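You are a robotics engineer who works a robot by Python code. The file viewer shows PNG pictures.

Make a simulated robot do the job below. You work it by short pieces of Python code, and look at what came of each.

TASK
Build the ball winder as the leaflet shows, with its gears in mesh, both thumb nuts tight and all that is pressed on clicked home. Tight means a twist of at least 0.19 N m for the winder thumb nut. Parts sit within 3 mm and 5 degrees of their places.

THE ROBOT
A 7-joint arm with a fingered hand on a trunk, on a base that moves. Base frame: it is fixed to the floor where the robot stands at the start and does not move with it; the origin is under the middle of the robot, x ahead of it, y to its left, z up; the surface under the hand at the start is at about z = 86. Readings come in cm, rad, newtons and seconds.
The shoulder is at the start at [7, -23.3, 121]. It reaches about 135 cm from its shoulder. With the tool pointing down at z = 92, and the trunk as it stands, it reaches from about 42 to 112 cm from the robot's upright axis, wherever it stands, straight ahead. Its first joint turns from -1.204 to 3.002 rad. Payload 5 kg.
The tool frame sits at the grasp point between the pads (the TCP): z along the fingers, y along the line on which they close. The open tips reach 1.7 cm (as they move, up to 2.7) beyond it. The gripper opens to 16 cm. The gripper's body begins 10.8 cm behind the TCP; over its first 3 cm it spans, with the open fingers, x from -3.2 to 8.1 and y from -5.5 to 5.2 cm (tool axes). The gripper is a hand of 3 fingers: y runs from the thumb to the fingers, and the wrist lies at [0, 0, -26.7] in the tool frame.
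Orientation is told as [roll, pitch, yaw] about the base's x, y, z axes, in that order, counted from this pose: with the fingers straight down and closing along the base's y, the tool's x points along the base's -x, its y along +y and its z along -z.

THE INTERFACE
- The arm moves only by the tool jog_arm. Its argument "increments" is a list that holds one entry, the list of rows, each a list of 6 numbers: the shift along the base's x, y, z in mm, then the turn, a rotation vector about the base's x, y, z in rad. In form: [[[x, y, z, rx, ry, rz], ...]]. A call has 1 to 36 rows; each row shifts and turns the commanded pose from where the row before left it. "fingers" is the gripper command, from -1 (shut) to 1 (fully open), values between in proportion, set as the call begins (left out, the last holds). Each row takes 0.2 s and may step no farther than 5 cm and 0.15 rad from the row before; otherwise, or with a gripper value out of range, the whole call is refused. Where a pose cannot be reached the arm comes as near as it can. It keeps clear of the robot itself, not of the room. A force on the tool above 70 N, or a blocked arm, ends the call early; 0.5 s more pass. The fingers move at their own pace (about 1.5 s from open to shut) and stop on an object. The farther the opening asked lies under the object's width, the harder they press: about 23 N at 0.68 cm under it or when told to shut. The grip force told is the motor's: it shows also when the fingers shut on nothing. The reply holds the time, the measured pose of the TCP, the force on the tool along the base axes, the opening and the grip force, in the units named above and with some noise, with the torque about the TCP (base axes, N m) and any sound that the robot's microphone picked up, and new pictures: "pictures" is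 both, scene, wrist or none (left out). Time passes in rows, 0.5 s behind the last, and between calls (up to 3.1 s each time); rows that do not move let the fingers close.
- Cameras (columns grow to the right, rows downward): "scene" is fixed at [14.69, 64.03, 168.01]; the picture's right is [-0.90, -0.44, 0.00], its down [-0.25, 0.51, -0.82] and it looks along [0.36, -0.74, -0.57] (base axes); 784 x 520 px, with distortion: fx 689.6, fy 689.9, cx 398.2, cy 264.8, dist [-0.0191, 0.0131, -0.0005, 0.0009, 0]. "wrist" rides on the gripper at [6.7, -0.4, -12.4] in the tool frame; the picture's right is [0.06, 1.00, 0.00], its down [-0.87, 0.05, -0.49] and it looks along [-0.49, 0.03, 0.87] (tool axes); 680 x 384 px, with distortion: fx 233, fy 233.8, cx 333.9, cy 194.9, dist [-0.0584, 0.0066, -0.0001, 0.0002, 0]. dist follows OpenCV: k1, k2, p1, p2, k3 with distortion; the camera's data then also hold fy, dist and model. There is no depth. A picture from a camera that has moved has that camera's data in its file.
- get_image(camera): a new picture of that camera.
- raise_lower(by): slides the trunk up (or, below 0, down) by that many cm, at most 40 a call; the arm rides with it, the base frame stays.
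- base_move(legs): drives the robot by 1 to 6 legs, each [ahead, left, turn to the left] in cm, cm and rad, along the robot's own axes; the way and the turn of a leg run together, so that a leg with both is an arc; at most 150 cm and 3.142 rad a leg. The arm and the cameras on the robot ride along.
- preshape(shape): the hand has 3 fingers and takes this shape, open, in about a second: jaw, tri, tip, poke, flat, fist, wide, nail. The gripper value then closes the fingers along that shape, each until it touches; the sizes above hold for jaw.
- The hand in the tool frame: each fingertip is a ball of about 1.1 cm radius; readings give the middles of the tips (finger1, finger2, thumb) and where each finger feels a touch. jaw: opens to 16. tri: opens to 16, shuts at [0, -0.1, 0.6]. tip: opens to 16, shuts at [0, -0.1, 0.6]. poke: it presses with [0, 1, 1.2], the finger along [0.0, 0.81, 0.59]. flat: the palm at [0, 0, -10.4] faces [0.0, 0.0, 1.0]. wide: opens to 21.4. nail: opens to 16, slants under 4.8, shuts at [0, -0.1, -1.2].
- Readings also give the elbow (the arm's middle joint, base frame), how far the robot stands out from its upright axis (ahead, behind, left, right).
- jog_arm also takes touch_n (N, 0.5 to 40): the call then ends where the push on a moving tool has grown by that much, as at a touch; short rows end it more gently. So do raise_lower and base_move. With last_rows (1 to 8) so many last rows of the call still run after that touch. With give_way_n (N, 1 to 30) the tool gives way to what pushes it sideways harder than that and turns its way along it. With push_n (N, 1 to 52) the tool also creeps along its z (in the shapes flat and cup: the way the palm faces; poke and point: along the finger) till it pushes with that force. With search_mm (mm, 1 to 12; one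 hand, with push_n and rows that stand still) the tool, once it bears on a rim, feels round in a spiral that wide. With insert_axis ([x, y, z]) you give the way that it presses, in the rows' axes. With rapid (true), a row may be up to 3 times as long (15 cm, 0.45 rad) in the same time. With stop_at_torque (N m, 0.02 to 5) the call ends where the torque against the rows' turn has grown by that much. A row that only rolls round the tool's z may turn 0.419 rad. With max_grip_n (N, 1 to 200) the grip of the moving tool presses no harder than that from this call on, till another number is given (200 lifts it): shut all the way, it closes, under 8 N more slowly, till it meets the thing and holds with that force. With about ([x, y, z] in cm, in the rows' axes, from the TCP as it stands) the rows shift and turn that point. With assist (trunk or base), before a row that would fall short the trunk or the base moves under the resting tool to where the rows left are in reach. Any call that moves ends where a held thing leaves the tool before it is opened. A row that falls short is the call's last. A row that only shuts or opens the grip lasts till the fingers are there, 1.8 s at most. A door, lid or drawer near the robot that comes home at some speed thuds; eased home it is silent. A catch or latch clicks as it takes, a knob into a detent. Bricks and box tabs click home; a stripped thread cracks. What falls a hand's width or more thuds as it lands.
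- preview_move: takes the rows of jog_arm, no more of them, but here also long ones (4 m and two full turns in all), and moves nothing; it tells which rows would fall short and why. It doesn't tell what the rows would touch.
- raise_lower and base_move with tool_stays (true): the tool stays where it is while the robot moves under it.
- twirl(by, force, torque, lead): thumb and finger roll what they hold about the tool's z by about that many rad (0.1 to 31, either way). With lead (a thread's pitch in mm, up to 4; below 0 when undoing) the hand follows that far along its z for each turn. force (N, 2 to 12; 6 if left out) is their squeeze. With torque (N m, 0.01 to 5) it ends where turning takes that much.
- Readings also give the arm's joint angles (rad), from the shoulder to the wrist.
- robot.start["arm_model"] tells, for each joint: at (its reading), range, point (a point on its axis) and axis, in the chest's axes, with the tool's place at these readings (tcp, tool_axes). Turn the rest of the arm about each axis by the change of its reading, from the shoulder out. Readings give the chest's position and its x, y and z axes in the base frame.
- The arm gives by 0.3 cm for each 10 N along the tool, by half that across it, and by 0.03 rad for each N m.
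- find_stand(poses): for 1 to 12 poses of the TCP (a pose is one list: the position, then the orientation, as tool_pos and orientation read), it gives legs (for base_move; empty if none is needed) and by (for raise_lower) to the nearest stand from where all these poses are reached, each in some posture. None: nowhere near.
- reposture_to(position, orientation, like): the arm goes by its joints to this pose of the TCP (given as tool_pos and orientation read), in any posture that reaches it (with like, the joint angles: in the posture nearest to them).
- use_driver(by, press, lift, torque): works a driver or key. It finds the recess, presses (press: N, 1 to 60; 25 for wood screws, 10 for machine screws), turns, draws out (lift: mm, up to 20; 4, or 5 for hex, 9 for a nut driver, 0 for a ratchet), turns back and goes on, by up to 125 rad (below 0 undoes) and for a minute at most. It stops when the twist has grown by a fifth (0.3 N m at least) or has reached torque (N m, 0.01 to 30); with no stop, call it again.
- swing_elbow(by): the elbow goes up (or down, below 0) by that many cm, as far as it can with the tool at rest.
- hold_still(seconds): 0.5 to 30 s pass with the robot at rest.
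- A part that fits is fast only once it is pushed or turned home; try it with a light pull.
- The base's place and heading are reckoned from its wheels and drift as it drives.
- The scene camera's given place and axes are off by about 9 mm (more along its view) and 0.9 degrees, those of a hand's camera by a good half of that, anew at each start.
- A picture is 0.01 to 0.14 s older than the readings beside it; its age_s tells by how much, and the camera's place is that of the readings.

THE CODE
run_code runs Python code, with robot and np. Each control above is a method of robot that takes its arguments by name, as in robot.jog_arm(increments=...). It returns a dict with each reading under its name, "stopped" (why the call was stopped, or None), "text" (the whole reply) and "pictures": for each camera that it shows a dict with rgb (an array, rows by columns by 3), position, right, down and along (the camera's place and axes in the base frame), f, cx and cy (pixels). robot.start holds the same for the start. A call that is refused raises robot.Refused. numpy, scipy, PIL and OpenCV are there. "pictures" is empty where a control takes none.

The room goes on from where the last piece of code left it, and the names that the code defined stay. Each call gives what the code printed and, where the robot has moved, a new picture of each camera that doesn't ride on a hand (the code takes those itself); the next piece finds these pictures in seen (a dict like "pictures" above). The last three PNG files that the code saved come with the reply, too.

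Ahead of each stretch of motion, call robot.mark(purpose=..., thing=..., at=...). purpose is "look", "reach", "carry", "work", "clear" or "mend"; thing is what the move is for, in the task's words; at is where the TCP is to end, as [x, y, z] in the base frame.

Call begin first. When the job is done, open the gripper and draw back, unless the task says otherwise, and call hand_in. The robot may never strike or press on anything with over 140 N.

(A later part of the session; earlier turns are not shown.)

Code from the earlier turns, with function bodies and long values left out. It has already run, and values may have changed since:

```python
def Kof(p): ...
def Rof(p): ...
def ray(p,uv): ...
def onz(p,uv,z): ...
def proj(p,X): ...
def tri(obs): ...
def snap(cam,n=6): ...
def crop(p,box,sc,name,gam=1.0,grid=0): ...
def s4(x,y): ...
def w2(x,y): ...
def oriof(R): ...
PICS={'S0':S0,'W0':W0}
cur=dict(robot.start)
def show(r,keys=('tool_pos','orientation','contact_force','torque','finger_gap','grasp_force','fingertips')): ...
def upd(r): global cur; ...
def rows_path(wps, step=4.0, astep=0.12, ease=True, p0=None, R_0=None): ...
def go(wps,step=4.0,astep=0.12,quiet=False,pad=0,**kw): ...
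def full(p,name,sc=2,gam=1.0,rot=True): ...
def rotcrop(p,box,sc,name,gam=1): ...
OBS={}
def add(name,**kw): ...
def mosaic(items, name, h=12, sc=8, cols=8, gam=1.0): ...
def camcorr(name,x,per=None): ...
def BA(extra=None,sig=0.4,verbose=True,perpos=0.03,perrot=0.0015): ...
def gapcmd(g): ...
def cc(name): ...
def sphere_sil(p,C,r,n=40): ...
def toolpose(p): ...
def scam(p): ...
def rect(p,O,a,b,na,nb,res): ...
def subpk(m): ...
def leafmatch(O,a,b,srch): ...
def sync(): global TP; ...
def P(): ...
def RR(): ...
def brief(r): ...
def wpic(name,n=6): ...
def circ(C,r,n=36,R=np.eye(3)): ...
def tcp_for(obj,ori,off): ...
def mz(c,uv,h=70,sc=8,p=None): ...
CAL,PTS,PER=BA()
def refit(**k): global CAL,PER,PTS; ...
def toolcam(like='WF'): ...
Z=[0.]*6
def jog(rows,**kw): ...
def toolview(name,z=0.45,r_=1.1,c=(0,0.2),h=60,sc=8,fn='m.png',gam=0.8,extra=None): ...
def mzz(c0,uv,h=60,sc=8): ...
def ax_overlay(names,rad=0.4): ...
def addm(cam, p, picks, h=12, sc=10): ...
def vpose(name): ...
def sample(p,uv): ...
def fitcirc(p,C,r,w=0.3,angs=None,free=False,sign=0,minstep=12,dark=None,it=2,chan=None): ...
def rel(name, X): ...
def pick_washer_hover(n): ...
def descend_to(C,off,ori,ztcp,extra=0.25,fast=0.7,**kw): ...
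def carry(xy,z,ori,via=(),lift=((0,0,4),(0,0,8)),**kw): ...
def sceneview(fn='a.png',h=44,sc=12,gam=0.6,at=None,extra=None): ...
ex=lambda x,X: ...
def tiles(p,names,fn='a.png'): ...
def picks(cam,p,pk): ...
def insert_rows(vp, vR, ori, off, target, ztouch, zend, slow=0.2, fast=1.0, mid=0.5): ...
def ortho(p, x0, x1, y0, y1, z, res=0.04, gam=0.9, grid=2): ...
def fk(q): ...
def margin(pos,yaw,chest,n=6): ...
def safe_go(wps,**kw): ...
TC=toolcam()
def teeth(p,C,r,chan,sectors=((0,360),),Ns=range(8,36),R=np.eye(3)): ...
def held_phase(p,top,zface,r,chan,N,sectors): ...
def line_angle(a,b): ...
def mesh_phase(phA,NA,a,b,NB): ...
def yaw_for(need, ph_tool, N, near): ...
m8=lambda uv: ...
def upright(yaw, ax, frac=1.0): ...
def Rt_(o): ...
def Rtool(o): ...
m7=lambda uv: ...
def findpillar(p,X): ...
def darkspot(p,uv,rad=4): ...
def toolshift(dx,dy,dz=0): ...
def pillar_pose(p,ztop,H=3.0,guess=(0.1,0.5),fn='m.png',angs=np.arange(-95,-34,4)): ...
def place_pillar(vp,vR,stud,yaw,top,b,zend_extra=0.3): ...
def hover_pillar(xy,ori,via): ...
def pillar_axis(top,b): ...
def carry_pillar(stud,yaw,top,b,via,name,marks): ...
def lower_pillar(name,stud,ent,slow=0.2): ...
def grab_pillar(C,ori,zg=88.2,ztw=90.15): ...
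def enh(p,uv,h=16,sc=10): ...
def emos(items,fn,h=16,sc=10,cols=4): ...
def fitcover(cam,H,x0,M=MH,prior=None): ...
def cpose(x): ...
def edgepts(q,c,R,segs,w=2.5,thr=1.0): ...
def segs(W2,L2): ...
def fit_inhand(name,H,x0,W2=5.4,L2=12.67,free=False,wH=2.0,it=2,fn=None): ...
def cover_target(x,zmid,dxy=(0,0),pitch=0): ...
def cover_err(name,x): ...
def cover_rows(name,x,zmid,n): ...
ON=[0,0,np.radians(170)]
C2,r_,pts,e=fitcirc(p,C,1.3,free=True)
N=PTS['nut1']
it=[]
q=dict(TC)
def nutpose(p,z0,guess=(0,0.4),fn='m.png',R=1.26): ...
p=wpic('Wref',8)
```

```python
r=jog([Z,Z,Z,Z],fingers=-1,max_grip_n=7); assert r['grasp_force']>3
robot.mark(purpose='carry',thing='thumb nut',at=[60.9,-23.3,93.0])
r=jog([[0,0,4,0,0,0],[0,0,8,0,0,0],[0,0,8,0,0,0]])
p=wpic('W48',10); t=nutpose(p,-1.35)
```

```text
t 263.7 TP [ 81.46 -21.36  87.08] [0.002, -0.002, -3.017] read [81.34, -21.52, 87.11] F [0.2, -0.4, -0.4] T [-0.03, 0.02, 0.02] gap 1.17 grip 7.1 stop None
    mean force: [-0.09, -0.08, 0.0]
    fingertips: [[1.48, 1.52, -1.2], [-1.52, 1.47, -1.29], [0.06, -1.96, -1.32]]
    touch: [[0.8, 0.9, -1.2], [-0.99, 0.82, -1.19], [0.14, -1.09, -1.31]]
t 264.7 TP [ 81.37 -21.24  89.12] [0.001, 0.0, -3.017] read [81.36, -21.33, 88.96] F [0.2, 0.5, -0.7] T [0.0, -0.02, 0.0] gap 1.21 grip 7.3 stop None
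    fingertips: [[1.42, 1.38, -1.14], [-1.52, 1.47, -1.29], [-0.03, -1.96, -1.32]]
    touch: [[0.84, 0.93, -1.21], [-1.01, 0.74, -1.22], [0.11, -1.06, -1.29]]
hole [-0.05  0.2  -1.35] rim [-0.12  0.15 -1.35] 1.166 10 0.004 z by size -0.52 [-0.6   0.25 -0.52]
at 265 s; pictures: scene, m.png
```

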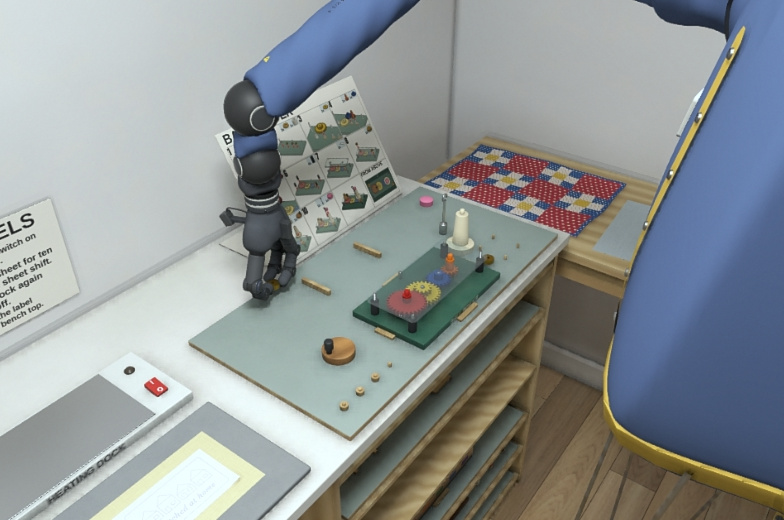

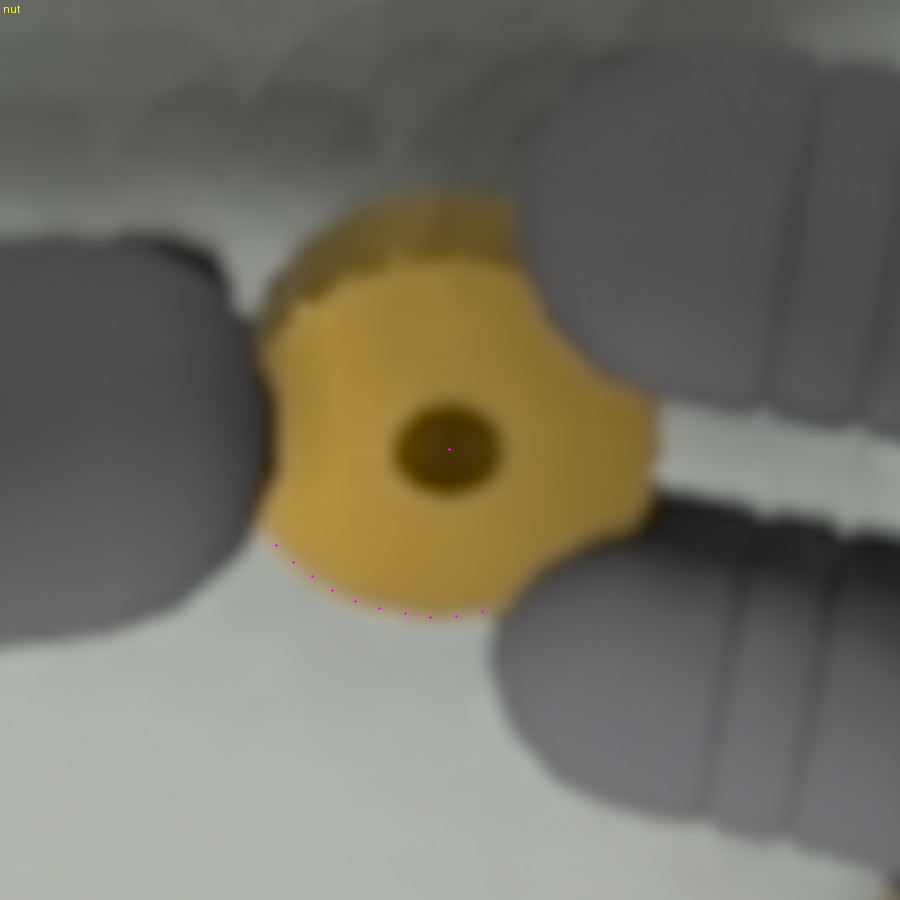

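```python
OBS.pop('nut1',None)
ON=[0,0,np.radians(187)]; ent=np.array([-0.04,0.2,-0.02])
g=tcp_for(PTS['sBL'],ON,ent); p0=P()
safe_go([(p0+[-1.5,0,3.5],ON),(p0+[-8,-0.7,7.0],ON),(g+[2,0.2,3.3],ON),(g+[0,0,2.8],ON)],step=3.5)
p=wpic('W49',12); t=nutpose(p,-1.35,guess=(-0.05,0.2))
tiles(p,['sBL','sFL','sBR','sFR','ax2','ax3','gst','knob','bBL','bFL'])
print(cur["joints allow a turn about the tool's z of"])
```

```text
t 266.9 TP [ 60.94 -23.65  96.05] [0.003, -0.001, -3.017] read [61.09, -24.01, 96.18] F [-0.9, -0.8, 0.6] T [-0.02, 0.03, 0.0] gap 1.21 grip 6.8 stop None
    fingertips: [[1.42, 1.38, -1.14], [-1.52, 1.47, -1.29], [-0.06, -1.96, -1.4]]
    touch: [[0.81, 0.91, -1.12], [-1.01, 0.89, -1.12], [0.17, -1.15, -1.31]]
hole [-0.06  0.18 -1.35] rim [-0.07  0.18 -1.35] 1.219 10 0.005 z by size -1.0 [-0.28  0.2  -1.  ]
['sBL', 'sFL', 'sBR', 'sFR', 'ax2', 'ax3', 'gst', 'knob', 'bBL', 'bFL']
[5.061, -1.047]
at 267 s; pictures: scene, m.png, a.png
```

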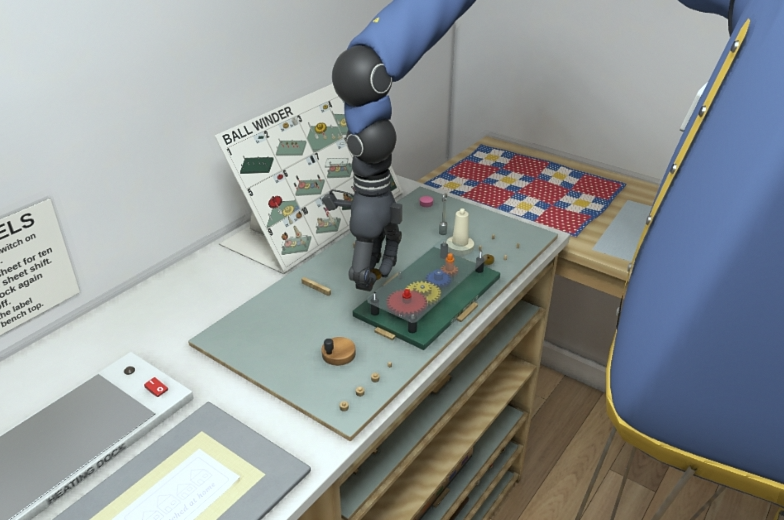

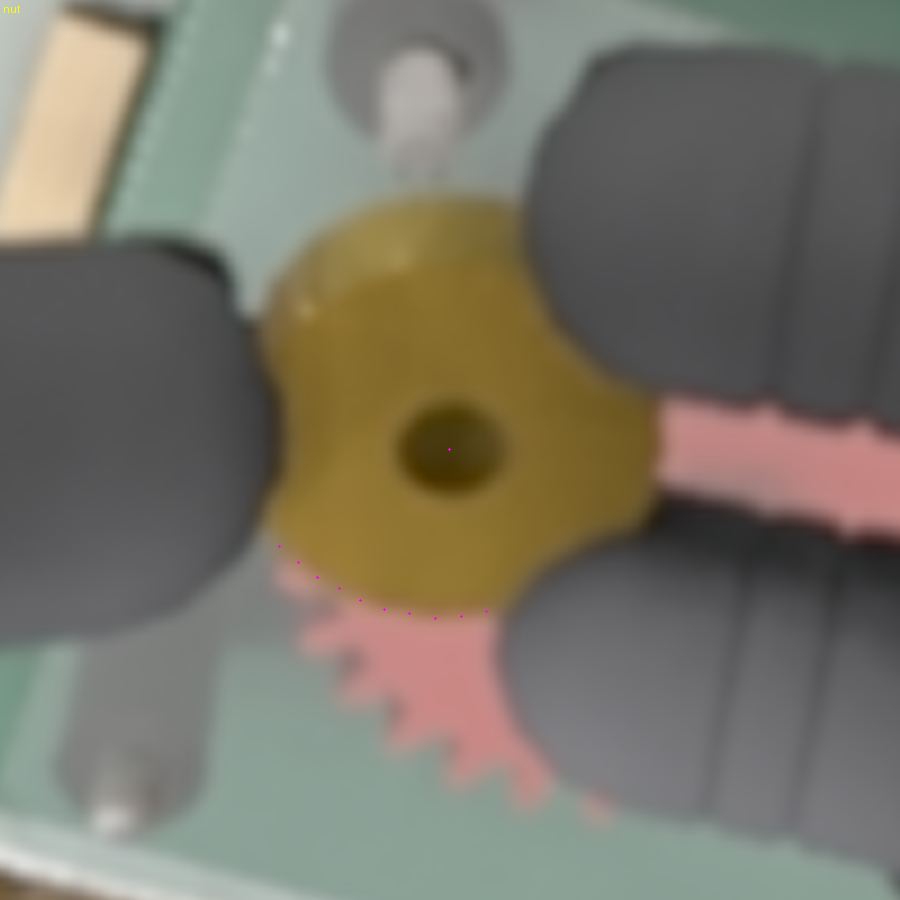

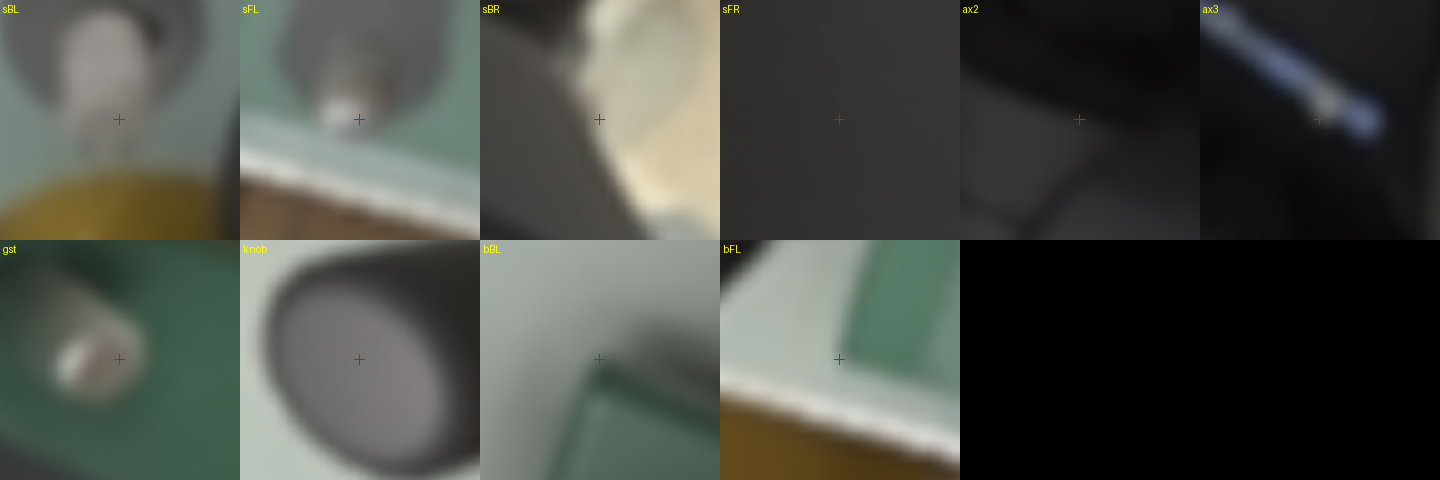

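```python
vp,vR=picks('W49',p,{'sBL':(-12,11),'sFL':(-17,-1),'gst':(-22,7),'knob':(-2,12)})
print(vp,oriof(vR))
ent=np.array([-0.05,0.18,-0.02])
X=(onz(cc('W49'),OBS['sBL']['W49'],PTS['sBL'][2])+PTS['sBL'])/2; print(X,PTS['sBL'])
rows=insert_rows(vp,vR,vR,ent,X,PTS['sBL'][2]+ent[2],PTS['sBL'][2]-0.9,slow=0.15,mid=0.15)
r=jog(rows,touch_n=2.5)
p=wpic('W50',12); t=nutpose(p,-1.35,guess=(-0.05,0.2))
tiles(p,['sFL','gst','knob','bBL','bFL','sBR'])
```

```text
W49 res {'sBL': [-0.2, -0.2], 'sFL': [0.6, 0.3], 'gst': [0.0, 0.0], 'knob': [-0.0, -0.1]}
[ 61.04 -23.71  96.12] [ 0.   -0.   -3.02]
[ 60.89 -23.76  93.29] [ 60.9  -23.75  93.29]
shift [-0.12  0.14 -2.85]
t 270.1 TP [ 60.89 -23.51  92.26] [0.001, -0.003, -3.016] read [60.87, -23.64, 92.41] F [0.3, 0.8, 0.1] T [-0.01, 0.01, 0.03] gap 1.21 grip 7.1 stop None
    fingertips: [[1.42, 1.38, -1.14], [-1.52, 1.47, -1.29], [0.0, -2.03, -1.28]]
    touch: [[0.82, 0.87, -1.17], [-0.9, 0.84, -1.17], [0.08, -1.07, -1.31]]
hole [-0.12  0.21 -1.35] rim [-0.26  0.12 -1.35] 1.045 13 0.009 z by size 0.78 [-1.52  0.33  0.78]
['sFL', 'gst', 'knob', 'bBL', 'bFL', 'sBR']
at 270 s; pictures: scene, m.png, a.png
```

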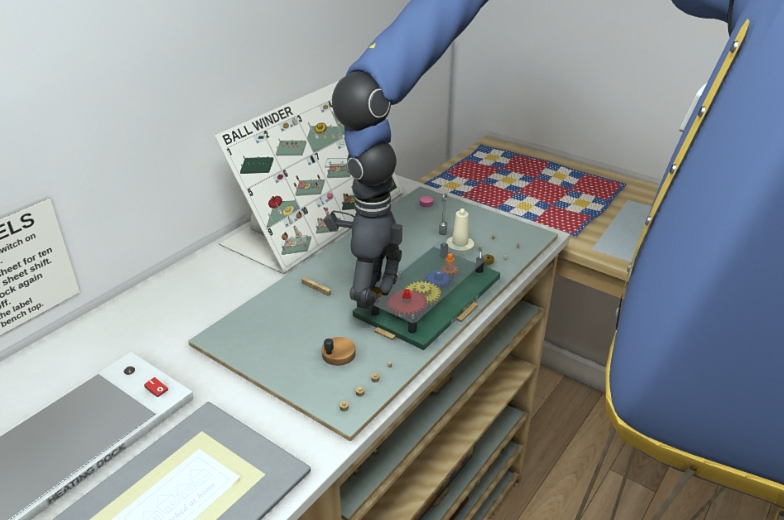

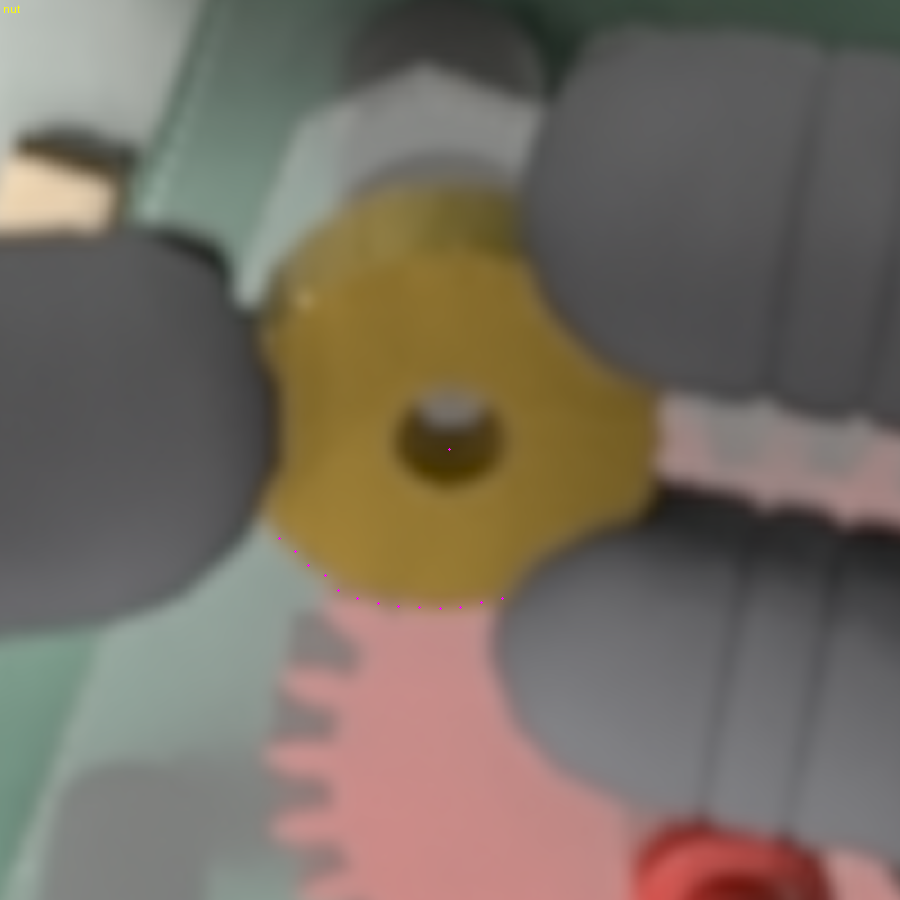

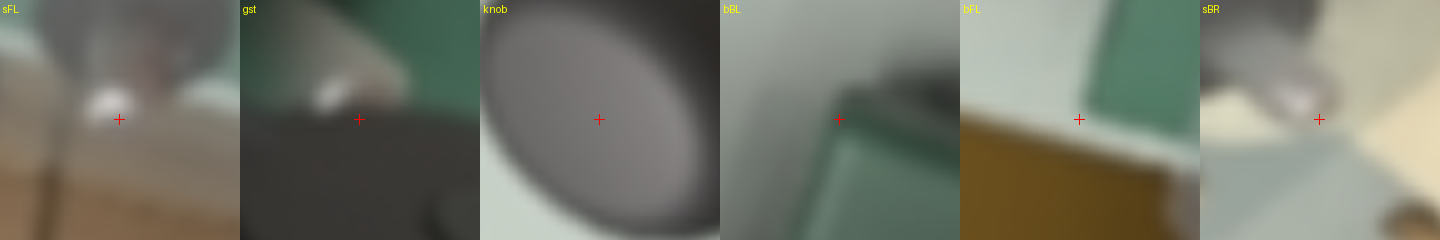

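```python
r=jog([[0,0,-1,0,0,0]]*6,touch_n=2.0)
p=wpic('W51',12); t=nutpose(p,-1.35,guess=(-0.05,0.2))
tiles(p,['sFL','gst','knob','bBL','bFL','sBR'])
sceneview('b.png',h=36,sc=14,gam=0.7,at=PTS['sBL']+[-1,-1,0]);
```

```text
t 271.1 TP [ 60.72 -23.42  92.18] [0.002, -0.003, -3.017] read [60.79, -23.78, 92.21] F [0.8, 0.9, -1.4] T [0.0, -0.02, 0.03] gap 1.21 grip 7.3 stop stopped in row 3: the force on the tool changed by as much as was asked; the commanded pose now lies on the row's line, as far along as the tool got
    fingertips: [[1.42, 1.38, -1.14], [-1.52, 1.47, -1.29], [0.0, -2.03, -1.28]]
    touch: [[0.85, 0.86, -1.19], [-1.02, 0.81, -1.2], [0.07, -1.09, -1.27]]
    stopped in row 3: the force on the tool changed by as much as was asked; the commanded pose now lies on the row's line, as far along as the tool got
hole [-0.14  0.22 -1.35] rim [-0.09  0.2  -1.35] 1.19 12 0.004 z by size -0.75 [-0.54  0.25 -0.74]
['sFL', 'gst', 'knob', 'bBL', 'bFL', 'sBR']
at 271 s; pictures: scene, m.png, a.png, b.png
```

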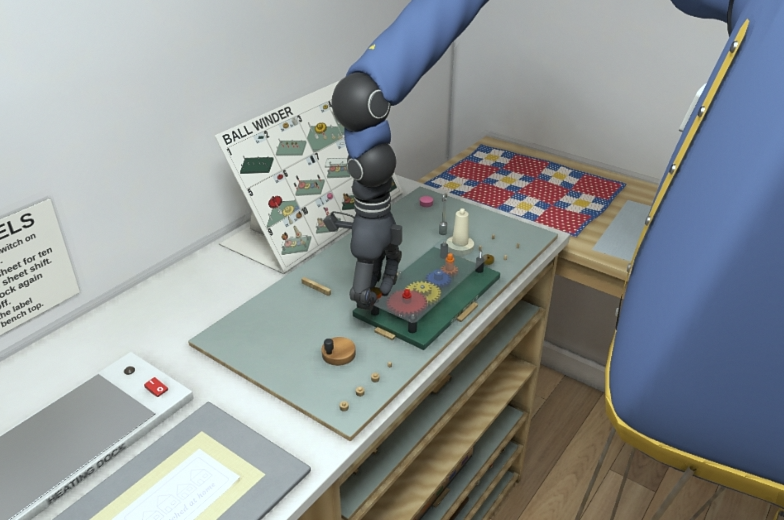

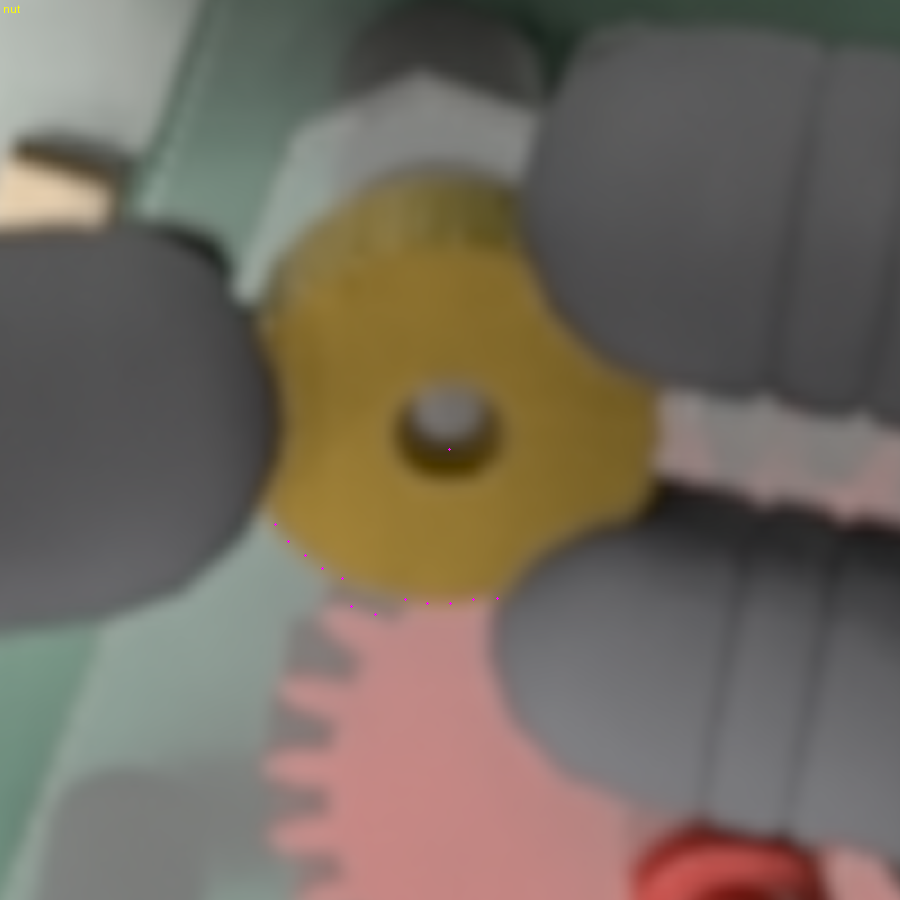

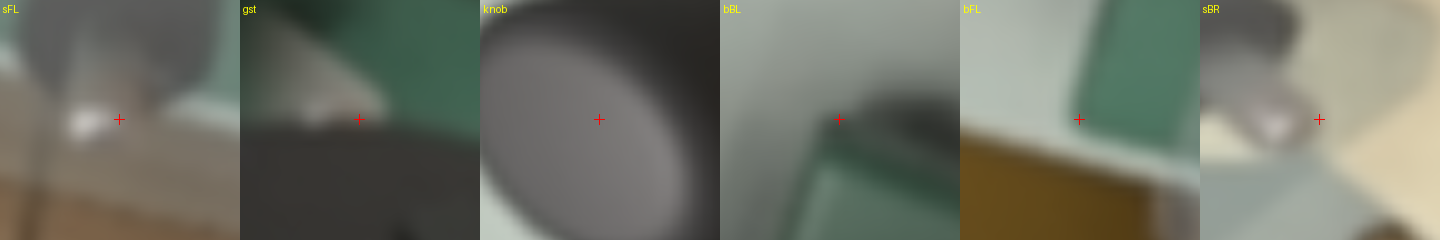

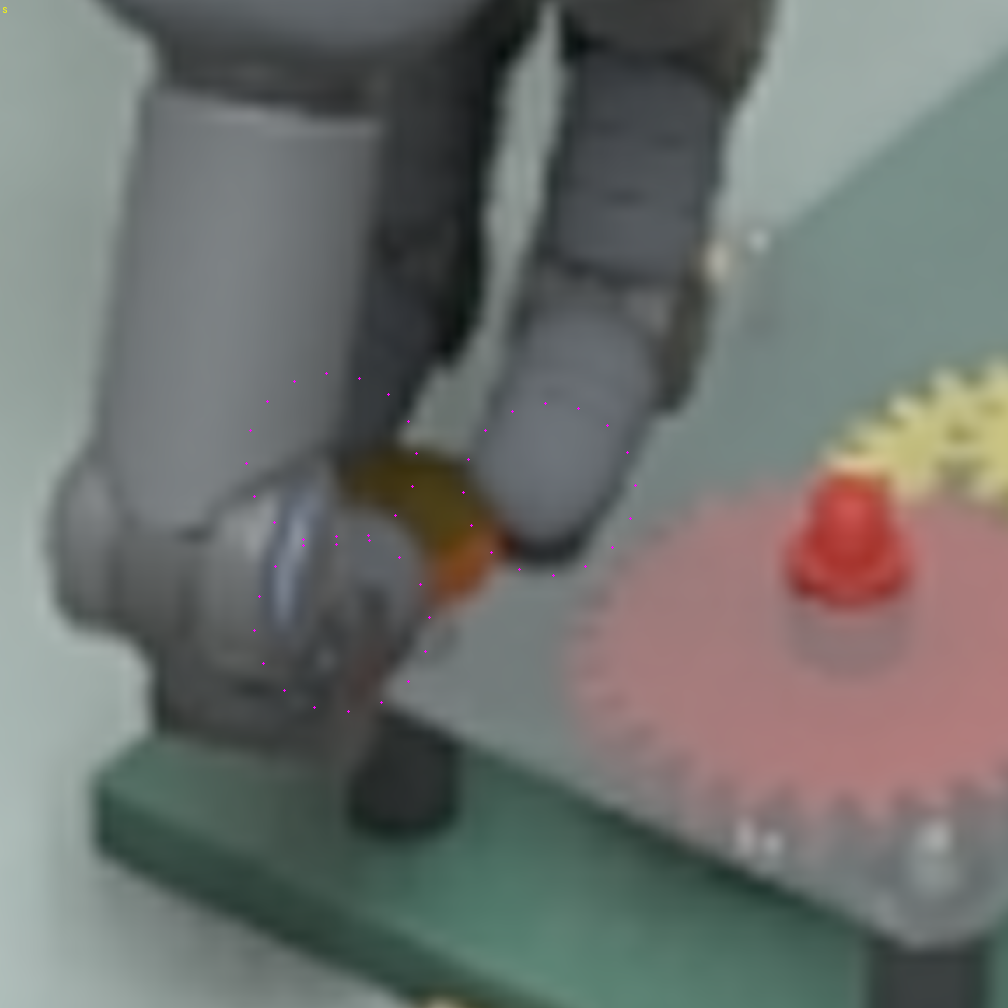

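```python
robot.mark(purpose='work',thing='thumb nut',at=[60.9,-23.5,91.95])
j0=np.array(cur['joint angles']); t0=cur['clock']
r=upd(robot.twirl(by=0.4,force=6,lead=1.0,torque=0.25)); print(r['text']); print(np.array(r['joint angles'])-j0)
p=wpic('W52',12); t=nutpose(p,-1.35,guess=(-0.05,0.2))
```

```text
clock: 276.7
tool_pos: [60.8, -23.78, 92.22]
orientation: [0.003, 0.0, 2.862]
contact_force: [0.2, 0.1, -0.3]
mean force: [1.05, -0.25, -0.02]
torque: [0.02, 0.0, -0.01]
finger_gap: 1.89
grasp_force: 0.1
shape: nail
fingertips: [[1.56, 2.0, -1.19], [-1.51, 1.98, -1.17], [-0.05, -2.2, -1.35]]
joint angles: [1.503, 0.778, -2.005, 2.025, -1.155, -0.253, -1.66]
elbow: [49.15, -60.29, 145.96]
trunk travel left (down, up): [-89.7, 4.3]
robot x, y, heading: [-0.21, -0.41, 0.002]
stands out: [70.3, 28.0, 28.0, 70.2]
chest position: [0.71, -0.55, 150.5]
chest axes: [[1.0, 0.0, -0.0042], [0.0, 1.0, 0.0043], [0.0042, -0.0043, 1.0]]
fingers rolled: 0.401
strokes: 1
[-0.09  0.04  0.14 -0.   -0.1  -0.03  0.38]
hole [-0.12  0.24 -1.35] rim [ 0.01  0.19 -1.35] 1.254 23 0.004 z by size -1.3 [-0.15  0.24 -1.3 ]
at 277 s; pictures: scene, m.png
```

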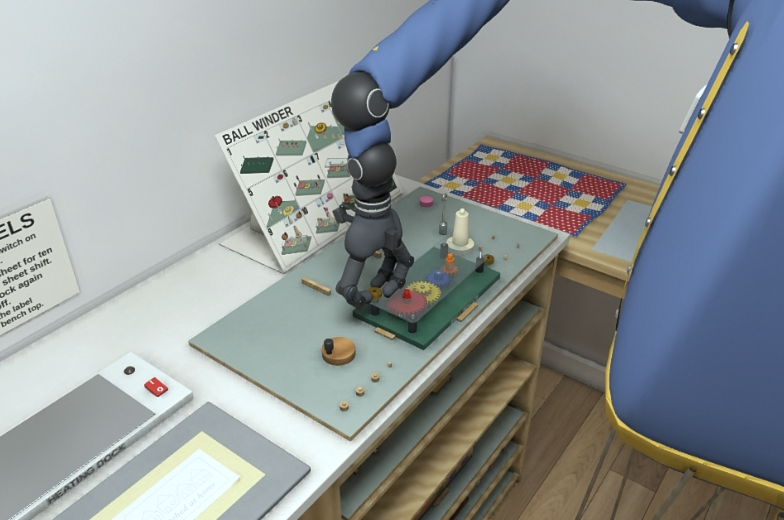

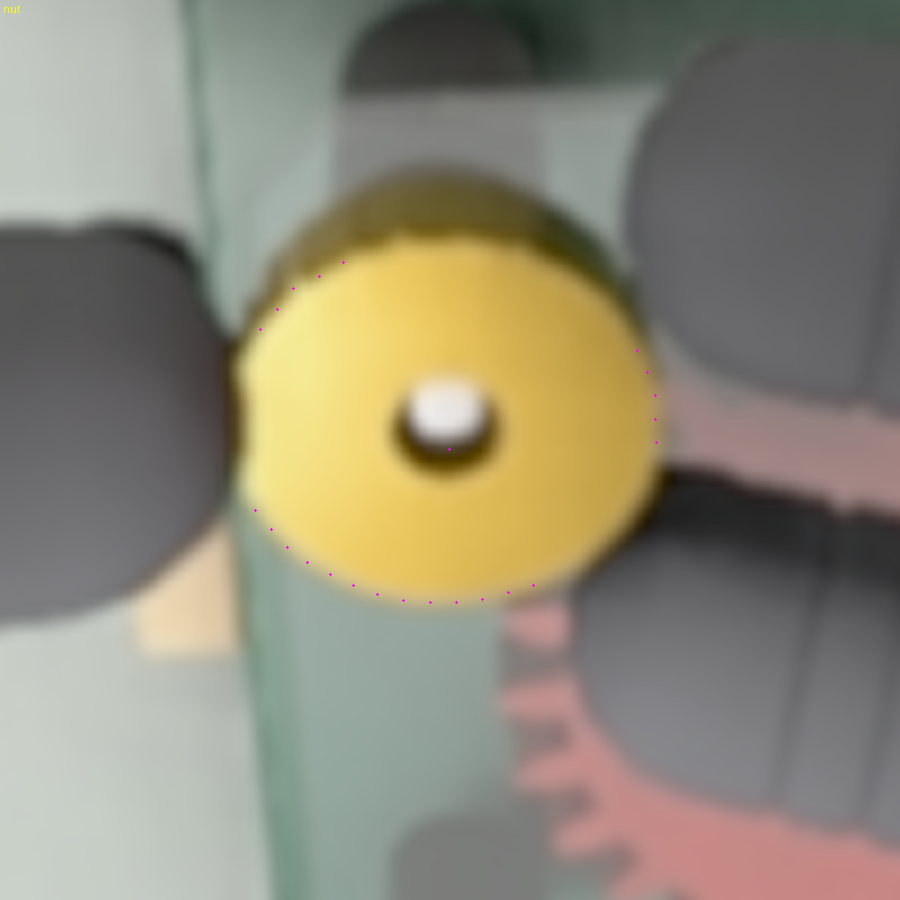

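```python
sh=np.array(toolshift(0.0,0.19)[:3])
print(cur.get("joints allow a turn about the tool's z of"))
rows=[[0,0,15,0,0,0],[sh[0],sh[1],15,0,0,0.12],[0,0,0,0,0,0.4],[0,0,0,0,0,0.4],[0,0,0,0,0,0.25]]
r=jog(rows,fingers=gapcmd(2.6),max_grip_n=200)
r=upd(robot.preshape(shape='tip')); brief(r)
r=jog([Z,Z,Z,Z,Z,Z,[0,0,-5,0,0,0]],fingers=gapcmd(2.8))
print(cur.get("joints allow a turn about the tool's z of"),cur['joint angles'])
p=wpic('W53',12)
def nutrim(p,z0,guess=(0,0),fn='m.png',R=1.255):
    q=dict(TC); q['rgb']=p['rgb']
    C,r_,pts,e=fitcirc(q,[guess[0],guess[1],z0],R,free=True,w=0.45,minstep=25,chan=(1,0,-1),sign=-1,it=3,angs=np.radians(np.arange(80,281,6)))
    zz=TC['position'][2]+(z0-TC['position'][2])*R/r_; uv=proj(q,C)[0]
    print('rim',np.round(C,3),round(r_,3),len(pts),round(e,3),'z by size',round(zz,2),np.round(onz(q,uv,zz),3))
    if fn: mosaic([(q,uv,'nut',np.vstack([proj(q,pts),[uv]]))],fn,h=50,sc=9,gam=0.7)
    return C
C=nutrim(p,P()[2]-93.52)
S=sceneview('b.png',h=60,sc=8,gam=0.7,at=P()+[0,0,3]); PICS['S2']=S
```

```text
None
t 278.2 TP [ 60.73 -23.9   95.27] [0.005, 0.005, -2.246] read [60.85, -24.13, 95.14] F [0.9, 0.1, 0.4] T [0.02, 0.01, 0.01] gap 2.36 grip 0.2 stop None
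    fingertips: [[1.52, 2.33, -1.19], [-1.49, 2.27, -1.1], [-0.08, -2.48, -1.37]]
t 279.1 TP [ 60.98 -23.93  95.28] [0.004, 0.005, -2.249] read [60.83, -23.96, 95.03] F [-0.5, 0.1, -0.6] T [0.0, 0.0, 0.0] gap 15.29 grip 0.1 stop None
    fingertips: [[1.49, 8.9, 0.71], [-1.45, 8.85, 0.7], [-0.06, -8.81, 0.65]]
t 283.6 TP [ 60.91 -23.89  94.51] [0.003, 0.006, -2.248] read [60.9, -24.09, 94.59] F [0.0, 0.3, 0.1] T [0.04, 0.01, -0.01] gap 2.91 grip 0.1 stop None
    fingertips: [[1.51, 2.35, 0.57], [-1.51, 2.54, 0.65], [-0.01, -2.59, 0.39]]
[5.76, -0.175] [1.597, 0.78, -2.068, 2.066, -1.133, -0.215, -2.801]
rim [ 0.15 -0.06  0.99] 1.211 34 0.006 z by size 1.46 [-0.09 -0.05  1.46]
at 284 s; pictures: scene, m.png, b.png
```

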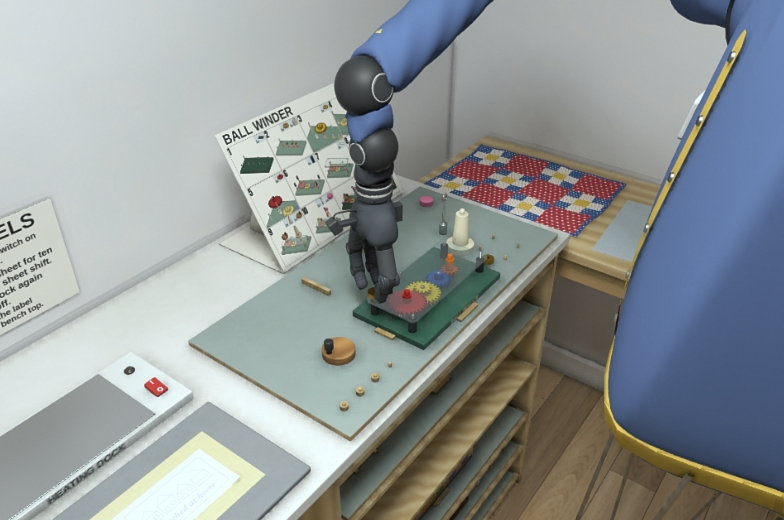

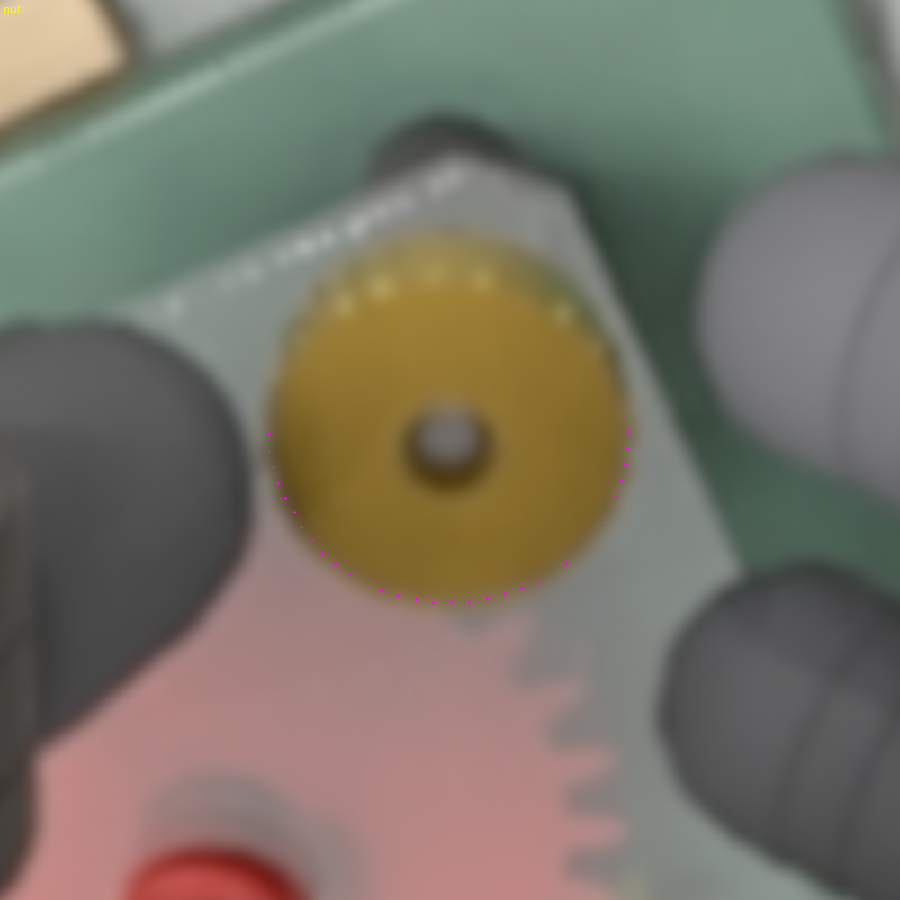

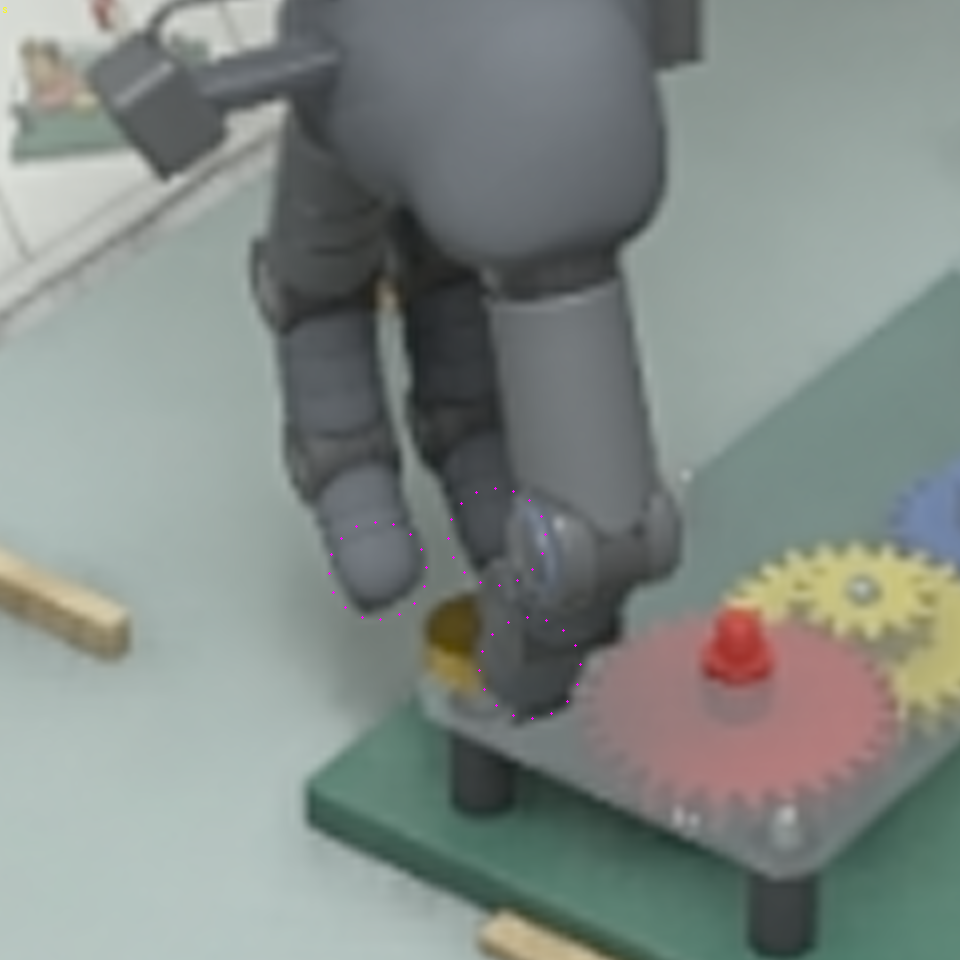

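```python
nutrim(cc('W52'),-1.33,guess=(0,0.19),fn=None)
r=jog([toolshift(0.05,-0.05,0.3),[0,0,-2,0,0,0],[0,0,-2,0,0,0]],touch_n=2.5)
p=wpic('W54',12); C=nutrim(p,0.45)
r=jog([Z],fingers=-1,max_grip_n=8)
p=wpic('W55',12); C=nutrim(p,0.45,fn='a.png')
```

```text
rim [-0.02  0.22 -1.33] 1.24 34 0.012 z by size -1.21 [-0.1   0.23 -1.21]
t 284.5 TP [ 60.85 -23.9   94.04] [0.005, 0.004, -2.248] read [60.85, -23.94, 93.93] F [0.0, -0.1, -0.6] T [0.01, 0.0, 0.0] gap 2.91 grip 0.2 stop None
    fingertips: [[1.51, 2.35, 0.57], [-1.51, 2.54, 0.65], [-0.01, -2.59, 0.39]]
rim [0.06 0.03 0.45] 1.235 34 0.005 z by size 0.65 [-0.04  0.04  0.65]
t 285.8 TP [ 60.83 -23.92  94.04] [0.005, 0.005, -2.249] read [60.84, -23.97, 93.92] F [0.7, -1.2, 0.5] T [0.0, -0.02, 0.0] gap 1.61 grip 7.1 stop None
    mean force: [0.33, -0.06, 0.12]
    fingertips: [[1.51, 1.51, 0.68], [-1.42, 1.43, 0.74], [-0.01, -2.54, 0.49]]
    touch: [[1.09, 0.75, 0.69], [-0.77, 0.9, 0.7], -]
rim [0.09 0.02 0.45] 1.227 32 0.005 z by size 0.73 [-0.06  0.02  0.73]
at 286 s; pictures: scene, m.png, a.png
```

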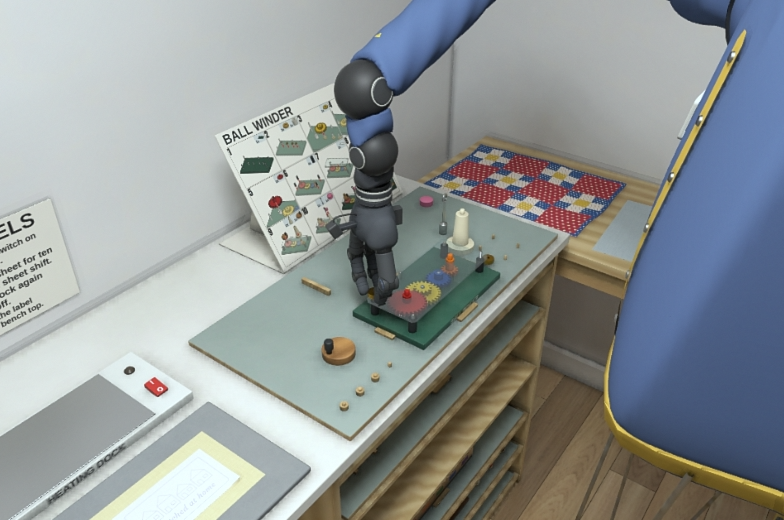

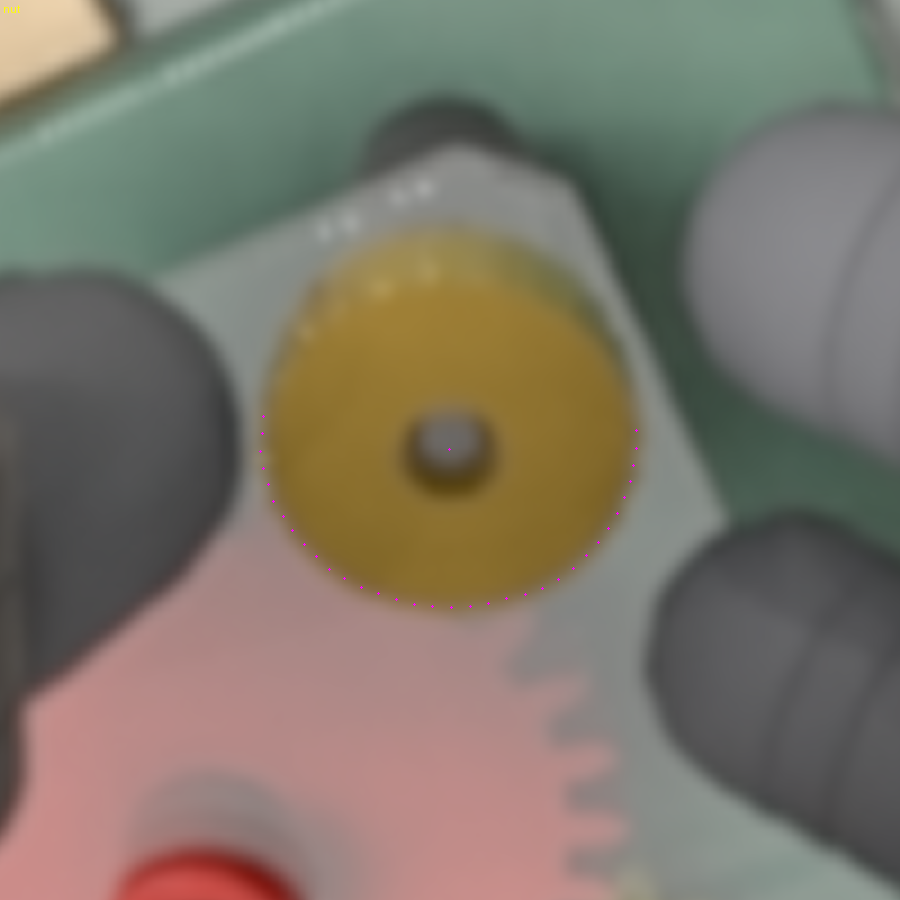

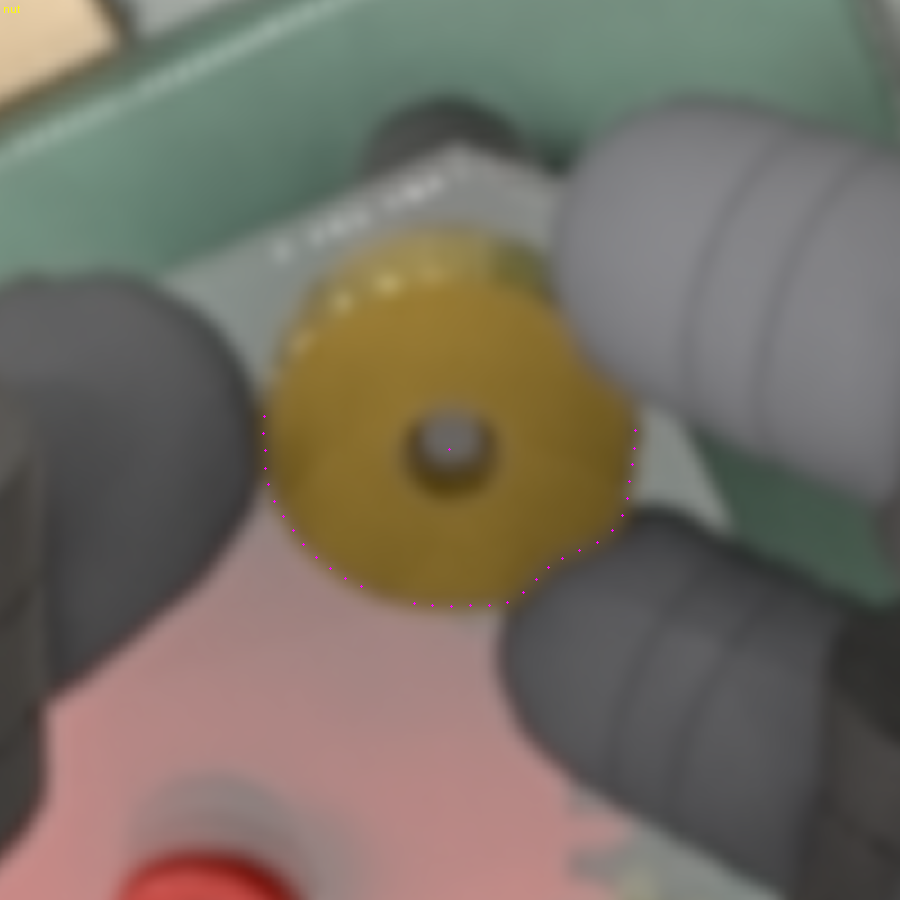

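```python
def turn_rows(a,sgn=-1,mx=0.41):
    n=int(np.ceil(a/mx+1)); w=np.ones(n); w[0]=w[-1]=0.5; w=w/w.sum()*a
    ax=-RR()[:,2] if False else np.array([0,0,1.])
    return [[0,0,0,*(ax*sgn*x)] for x in w]
r=jog([Z]+turn_rows(5.6),stop_at_torque=0.12,push_n=2)
print(r['text'][-300:])
p=wpic('W56',12); C=nutrim(p,0.5)
```

```text
t 291.0 TP [ 60.96 -23.73  93.84] [0.01, 0.004, -1.57] read [60.87, -23.76, 93.8] F [0.4, 2.6, 1.3] T [0.04, -0.01, 0.02] gap 1.58 grip 8.1 stop None
    fingertips: [[1.61, 1.3, 0.58], [-1.55, 1.36, 0.59], [-0.04, -2.16, 0.4]]
    touch: [[0.89, 0.72, 0.64], [-0.97, 0.72, 0.64], [0.01, -1.11, 0.45]]
6.48]
joints allow a turn about the tool's z of: [0.175, -5.76]
trunk travel left (down, up): [-88.9, 5.1]
robot x, y, heading: [-0.21, -0.41, 0.002]
stands out: [70.8, 28.0, 28.0, 71.2]
chest position: [0.63, -0.68, 149.85]
chest axes: [[1.0, 0.0, -0.004], [0.0, 1.0, 0.0041], [0.004, -0.0041, 1.0]]
rim [-0.43 -0.06  0.5 ] 0.926 30 0.023 z by size 4.83 [-2.97  0.03  4.83]
at 291 s; pictures: scene, m.png
```

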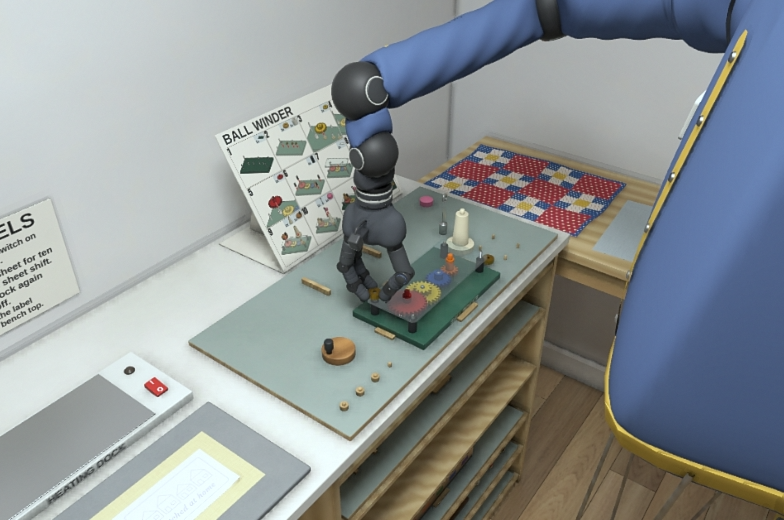

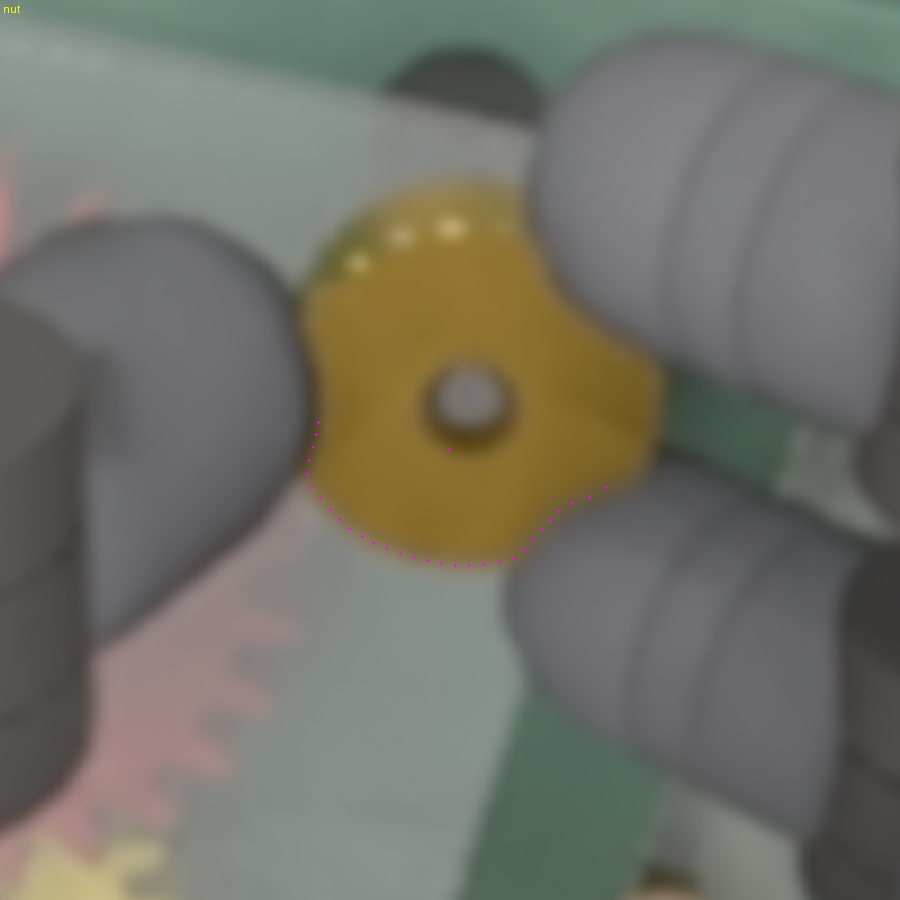

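```python
def windback(a,dz=0.0,gap=2.7):
    return jog([[0,0,dz*10,0,0,0]]+turn_rows(a,+1),fingers=gapcmd(gap),max_grip_n=200)
def stroke(a,tq=0.12,grip=8,**kw):
    return jog([Z]+turn_rows(a),fingers=-1,max_grip_n=grip,stop_at_torque=tq,**kw)
r=windback(5.3,0.03)
p=wpic('W57',12); C=nutrim(p,0.5,fn='a.png')
r=stroke(5.2)
p=wpic('W58',12); q=dict(TC); q['rgb']=p['rgb']; mosaic([(q,proj(q,[0,0,0.5])[0],'nut',proj(q,[0,0,0.5]))],'m.png',h=50,sc=9,gam=0.7)
```

```text
t 295.4 TP [ 60.76 -23.74  93.77] [0.001, -0.001, -2.546] read [60.82, -23.81, 93.75] F [-1.4, 0.3, 2.4] T [-0.04, 0.03, -0.05] gap 2.78 grip 0.0 stop None
    fingertips: [[1.51, 2.41, 0.61], [-1.5, 2.35, 0.66], [-0.1, -2.41, 0.48]]
    touch: [-, [-1.53, 2.17, 1.81], -]
rim [-0.05  0.04  0.5 ] 1.261 23 0.005 z by size 0.44 [-0.02  0.04  0.44]
t 299.5 TP [ 60.79 -23.62  93.72] [0.002, 0.004, -1.47] read [60.83, -23.66, 93.7] F [-4.0, 3.9, 0.3] T [0.03, 0.01, 0.01] gap 0.9 grip 7.9 stop None
    fingertips: [[1.5, 0.57, 0.48], [-1.46, 1.01, 0.52], [-0.01, -1.87, 0.41]]
    touch: [[1.03, 0.58, 0.49], [-1.03, 0.59, 0.47], [-0.2, -1.18, 0.34]]
at 299 s; pictures: scene, a.png, m.png
```

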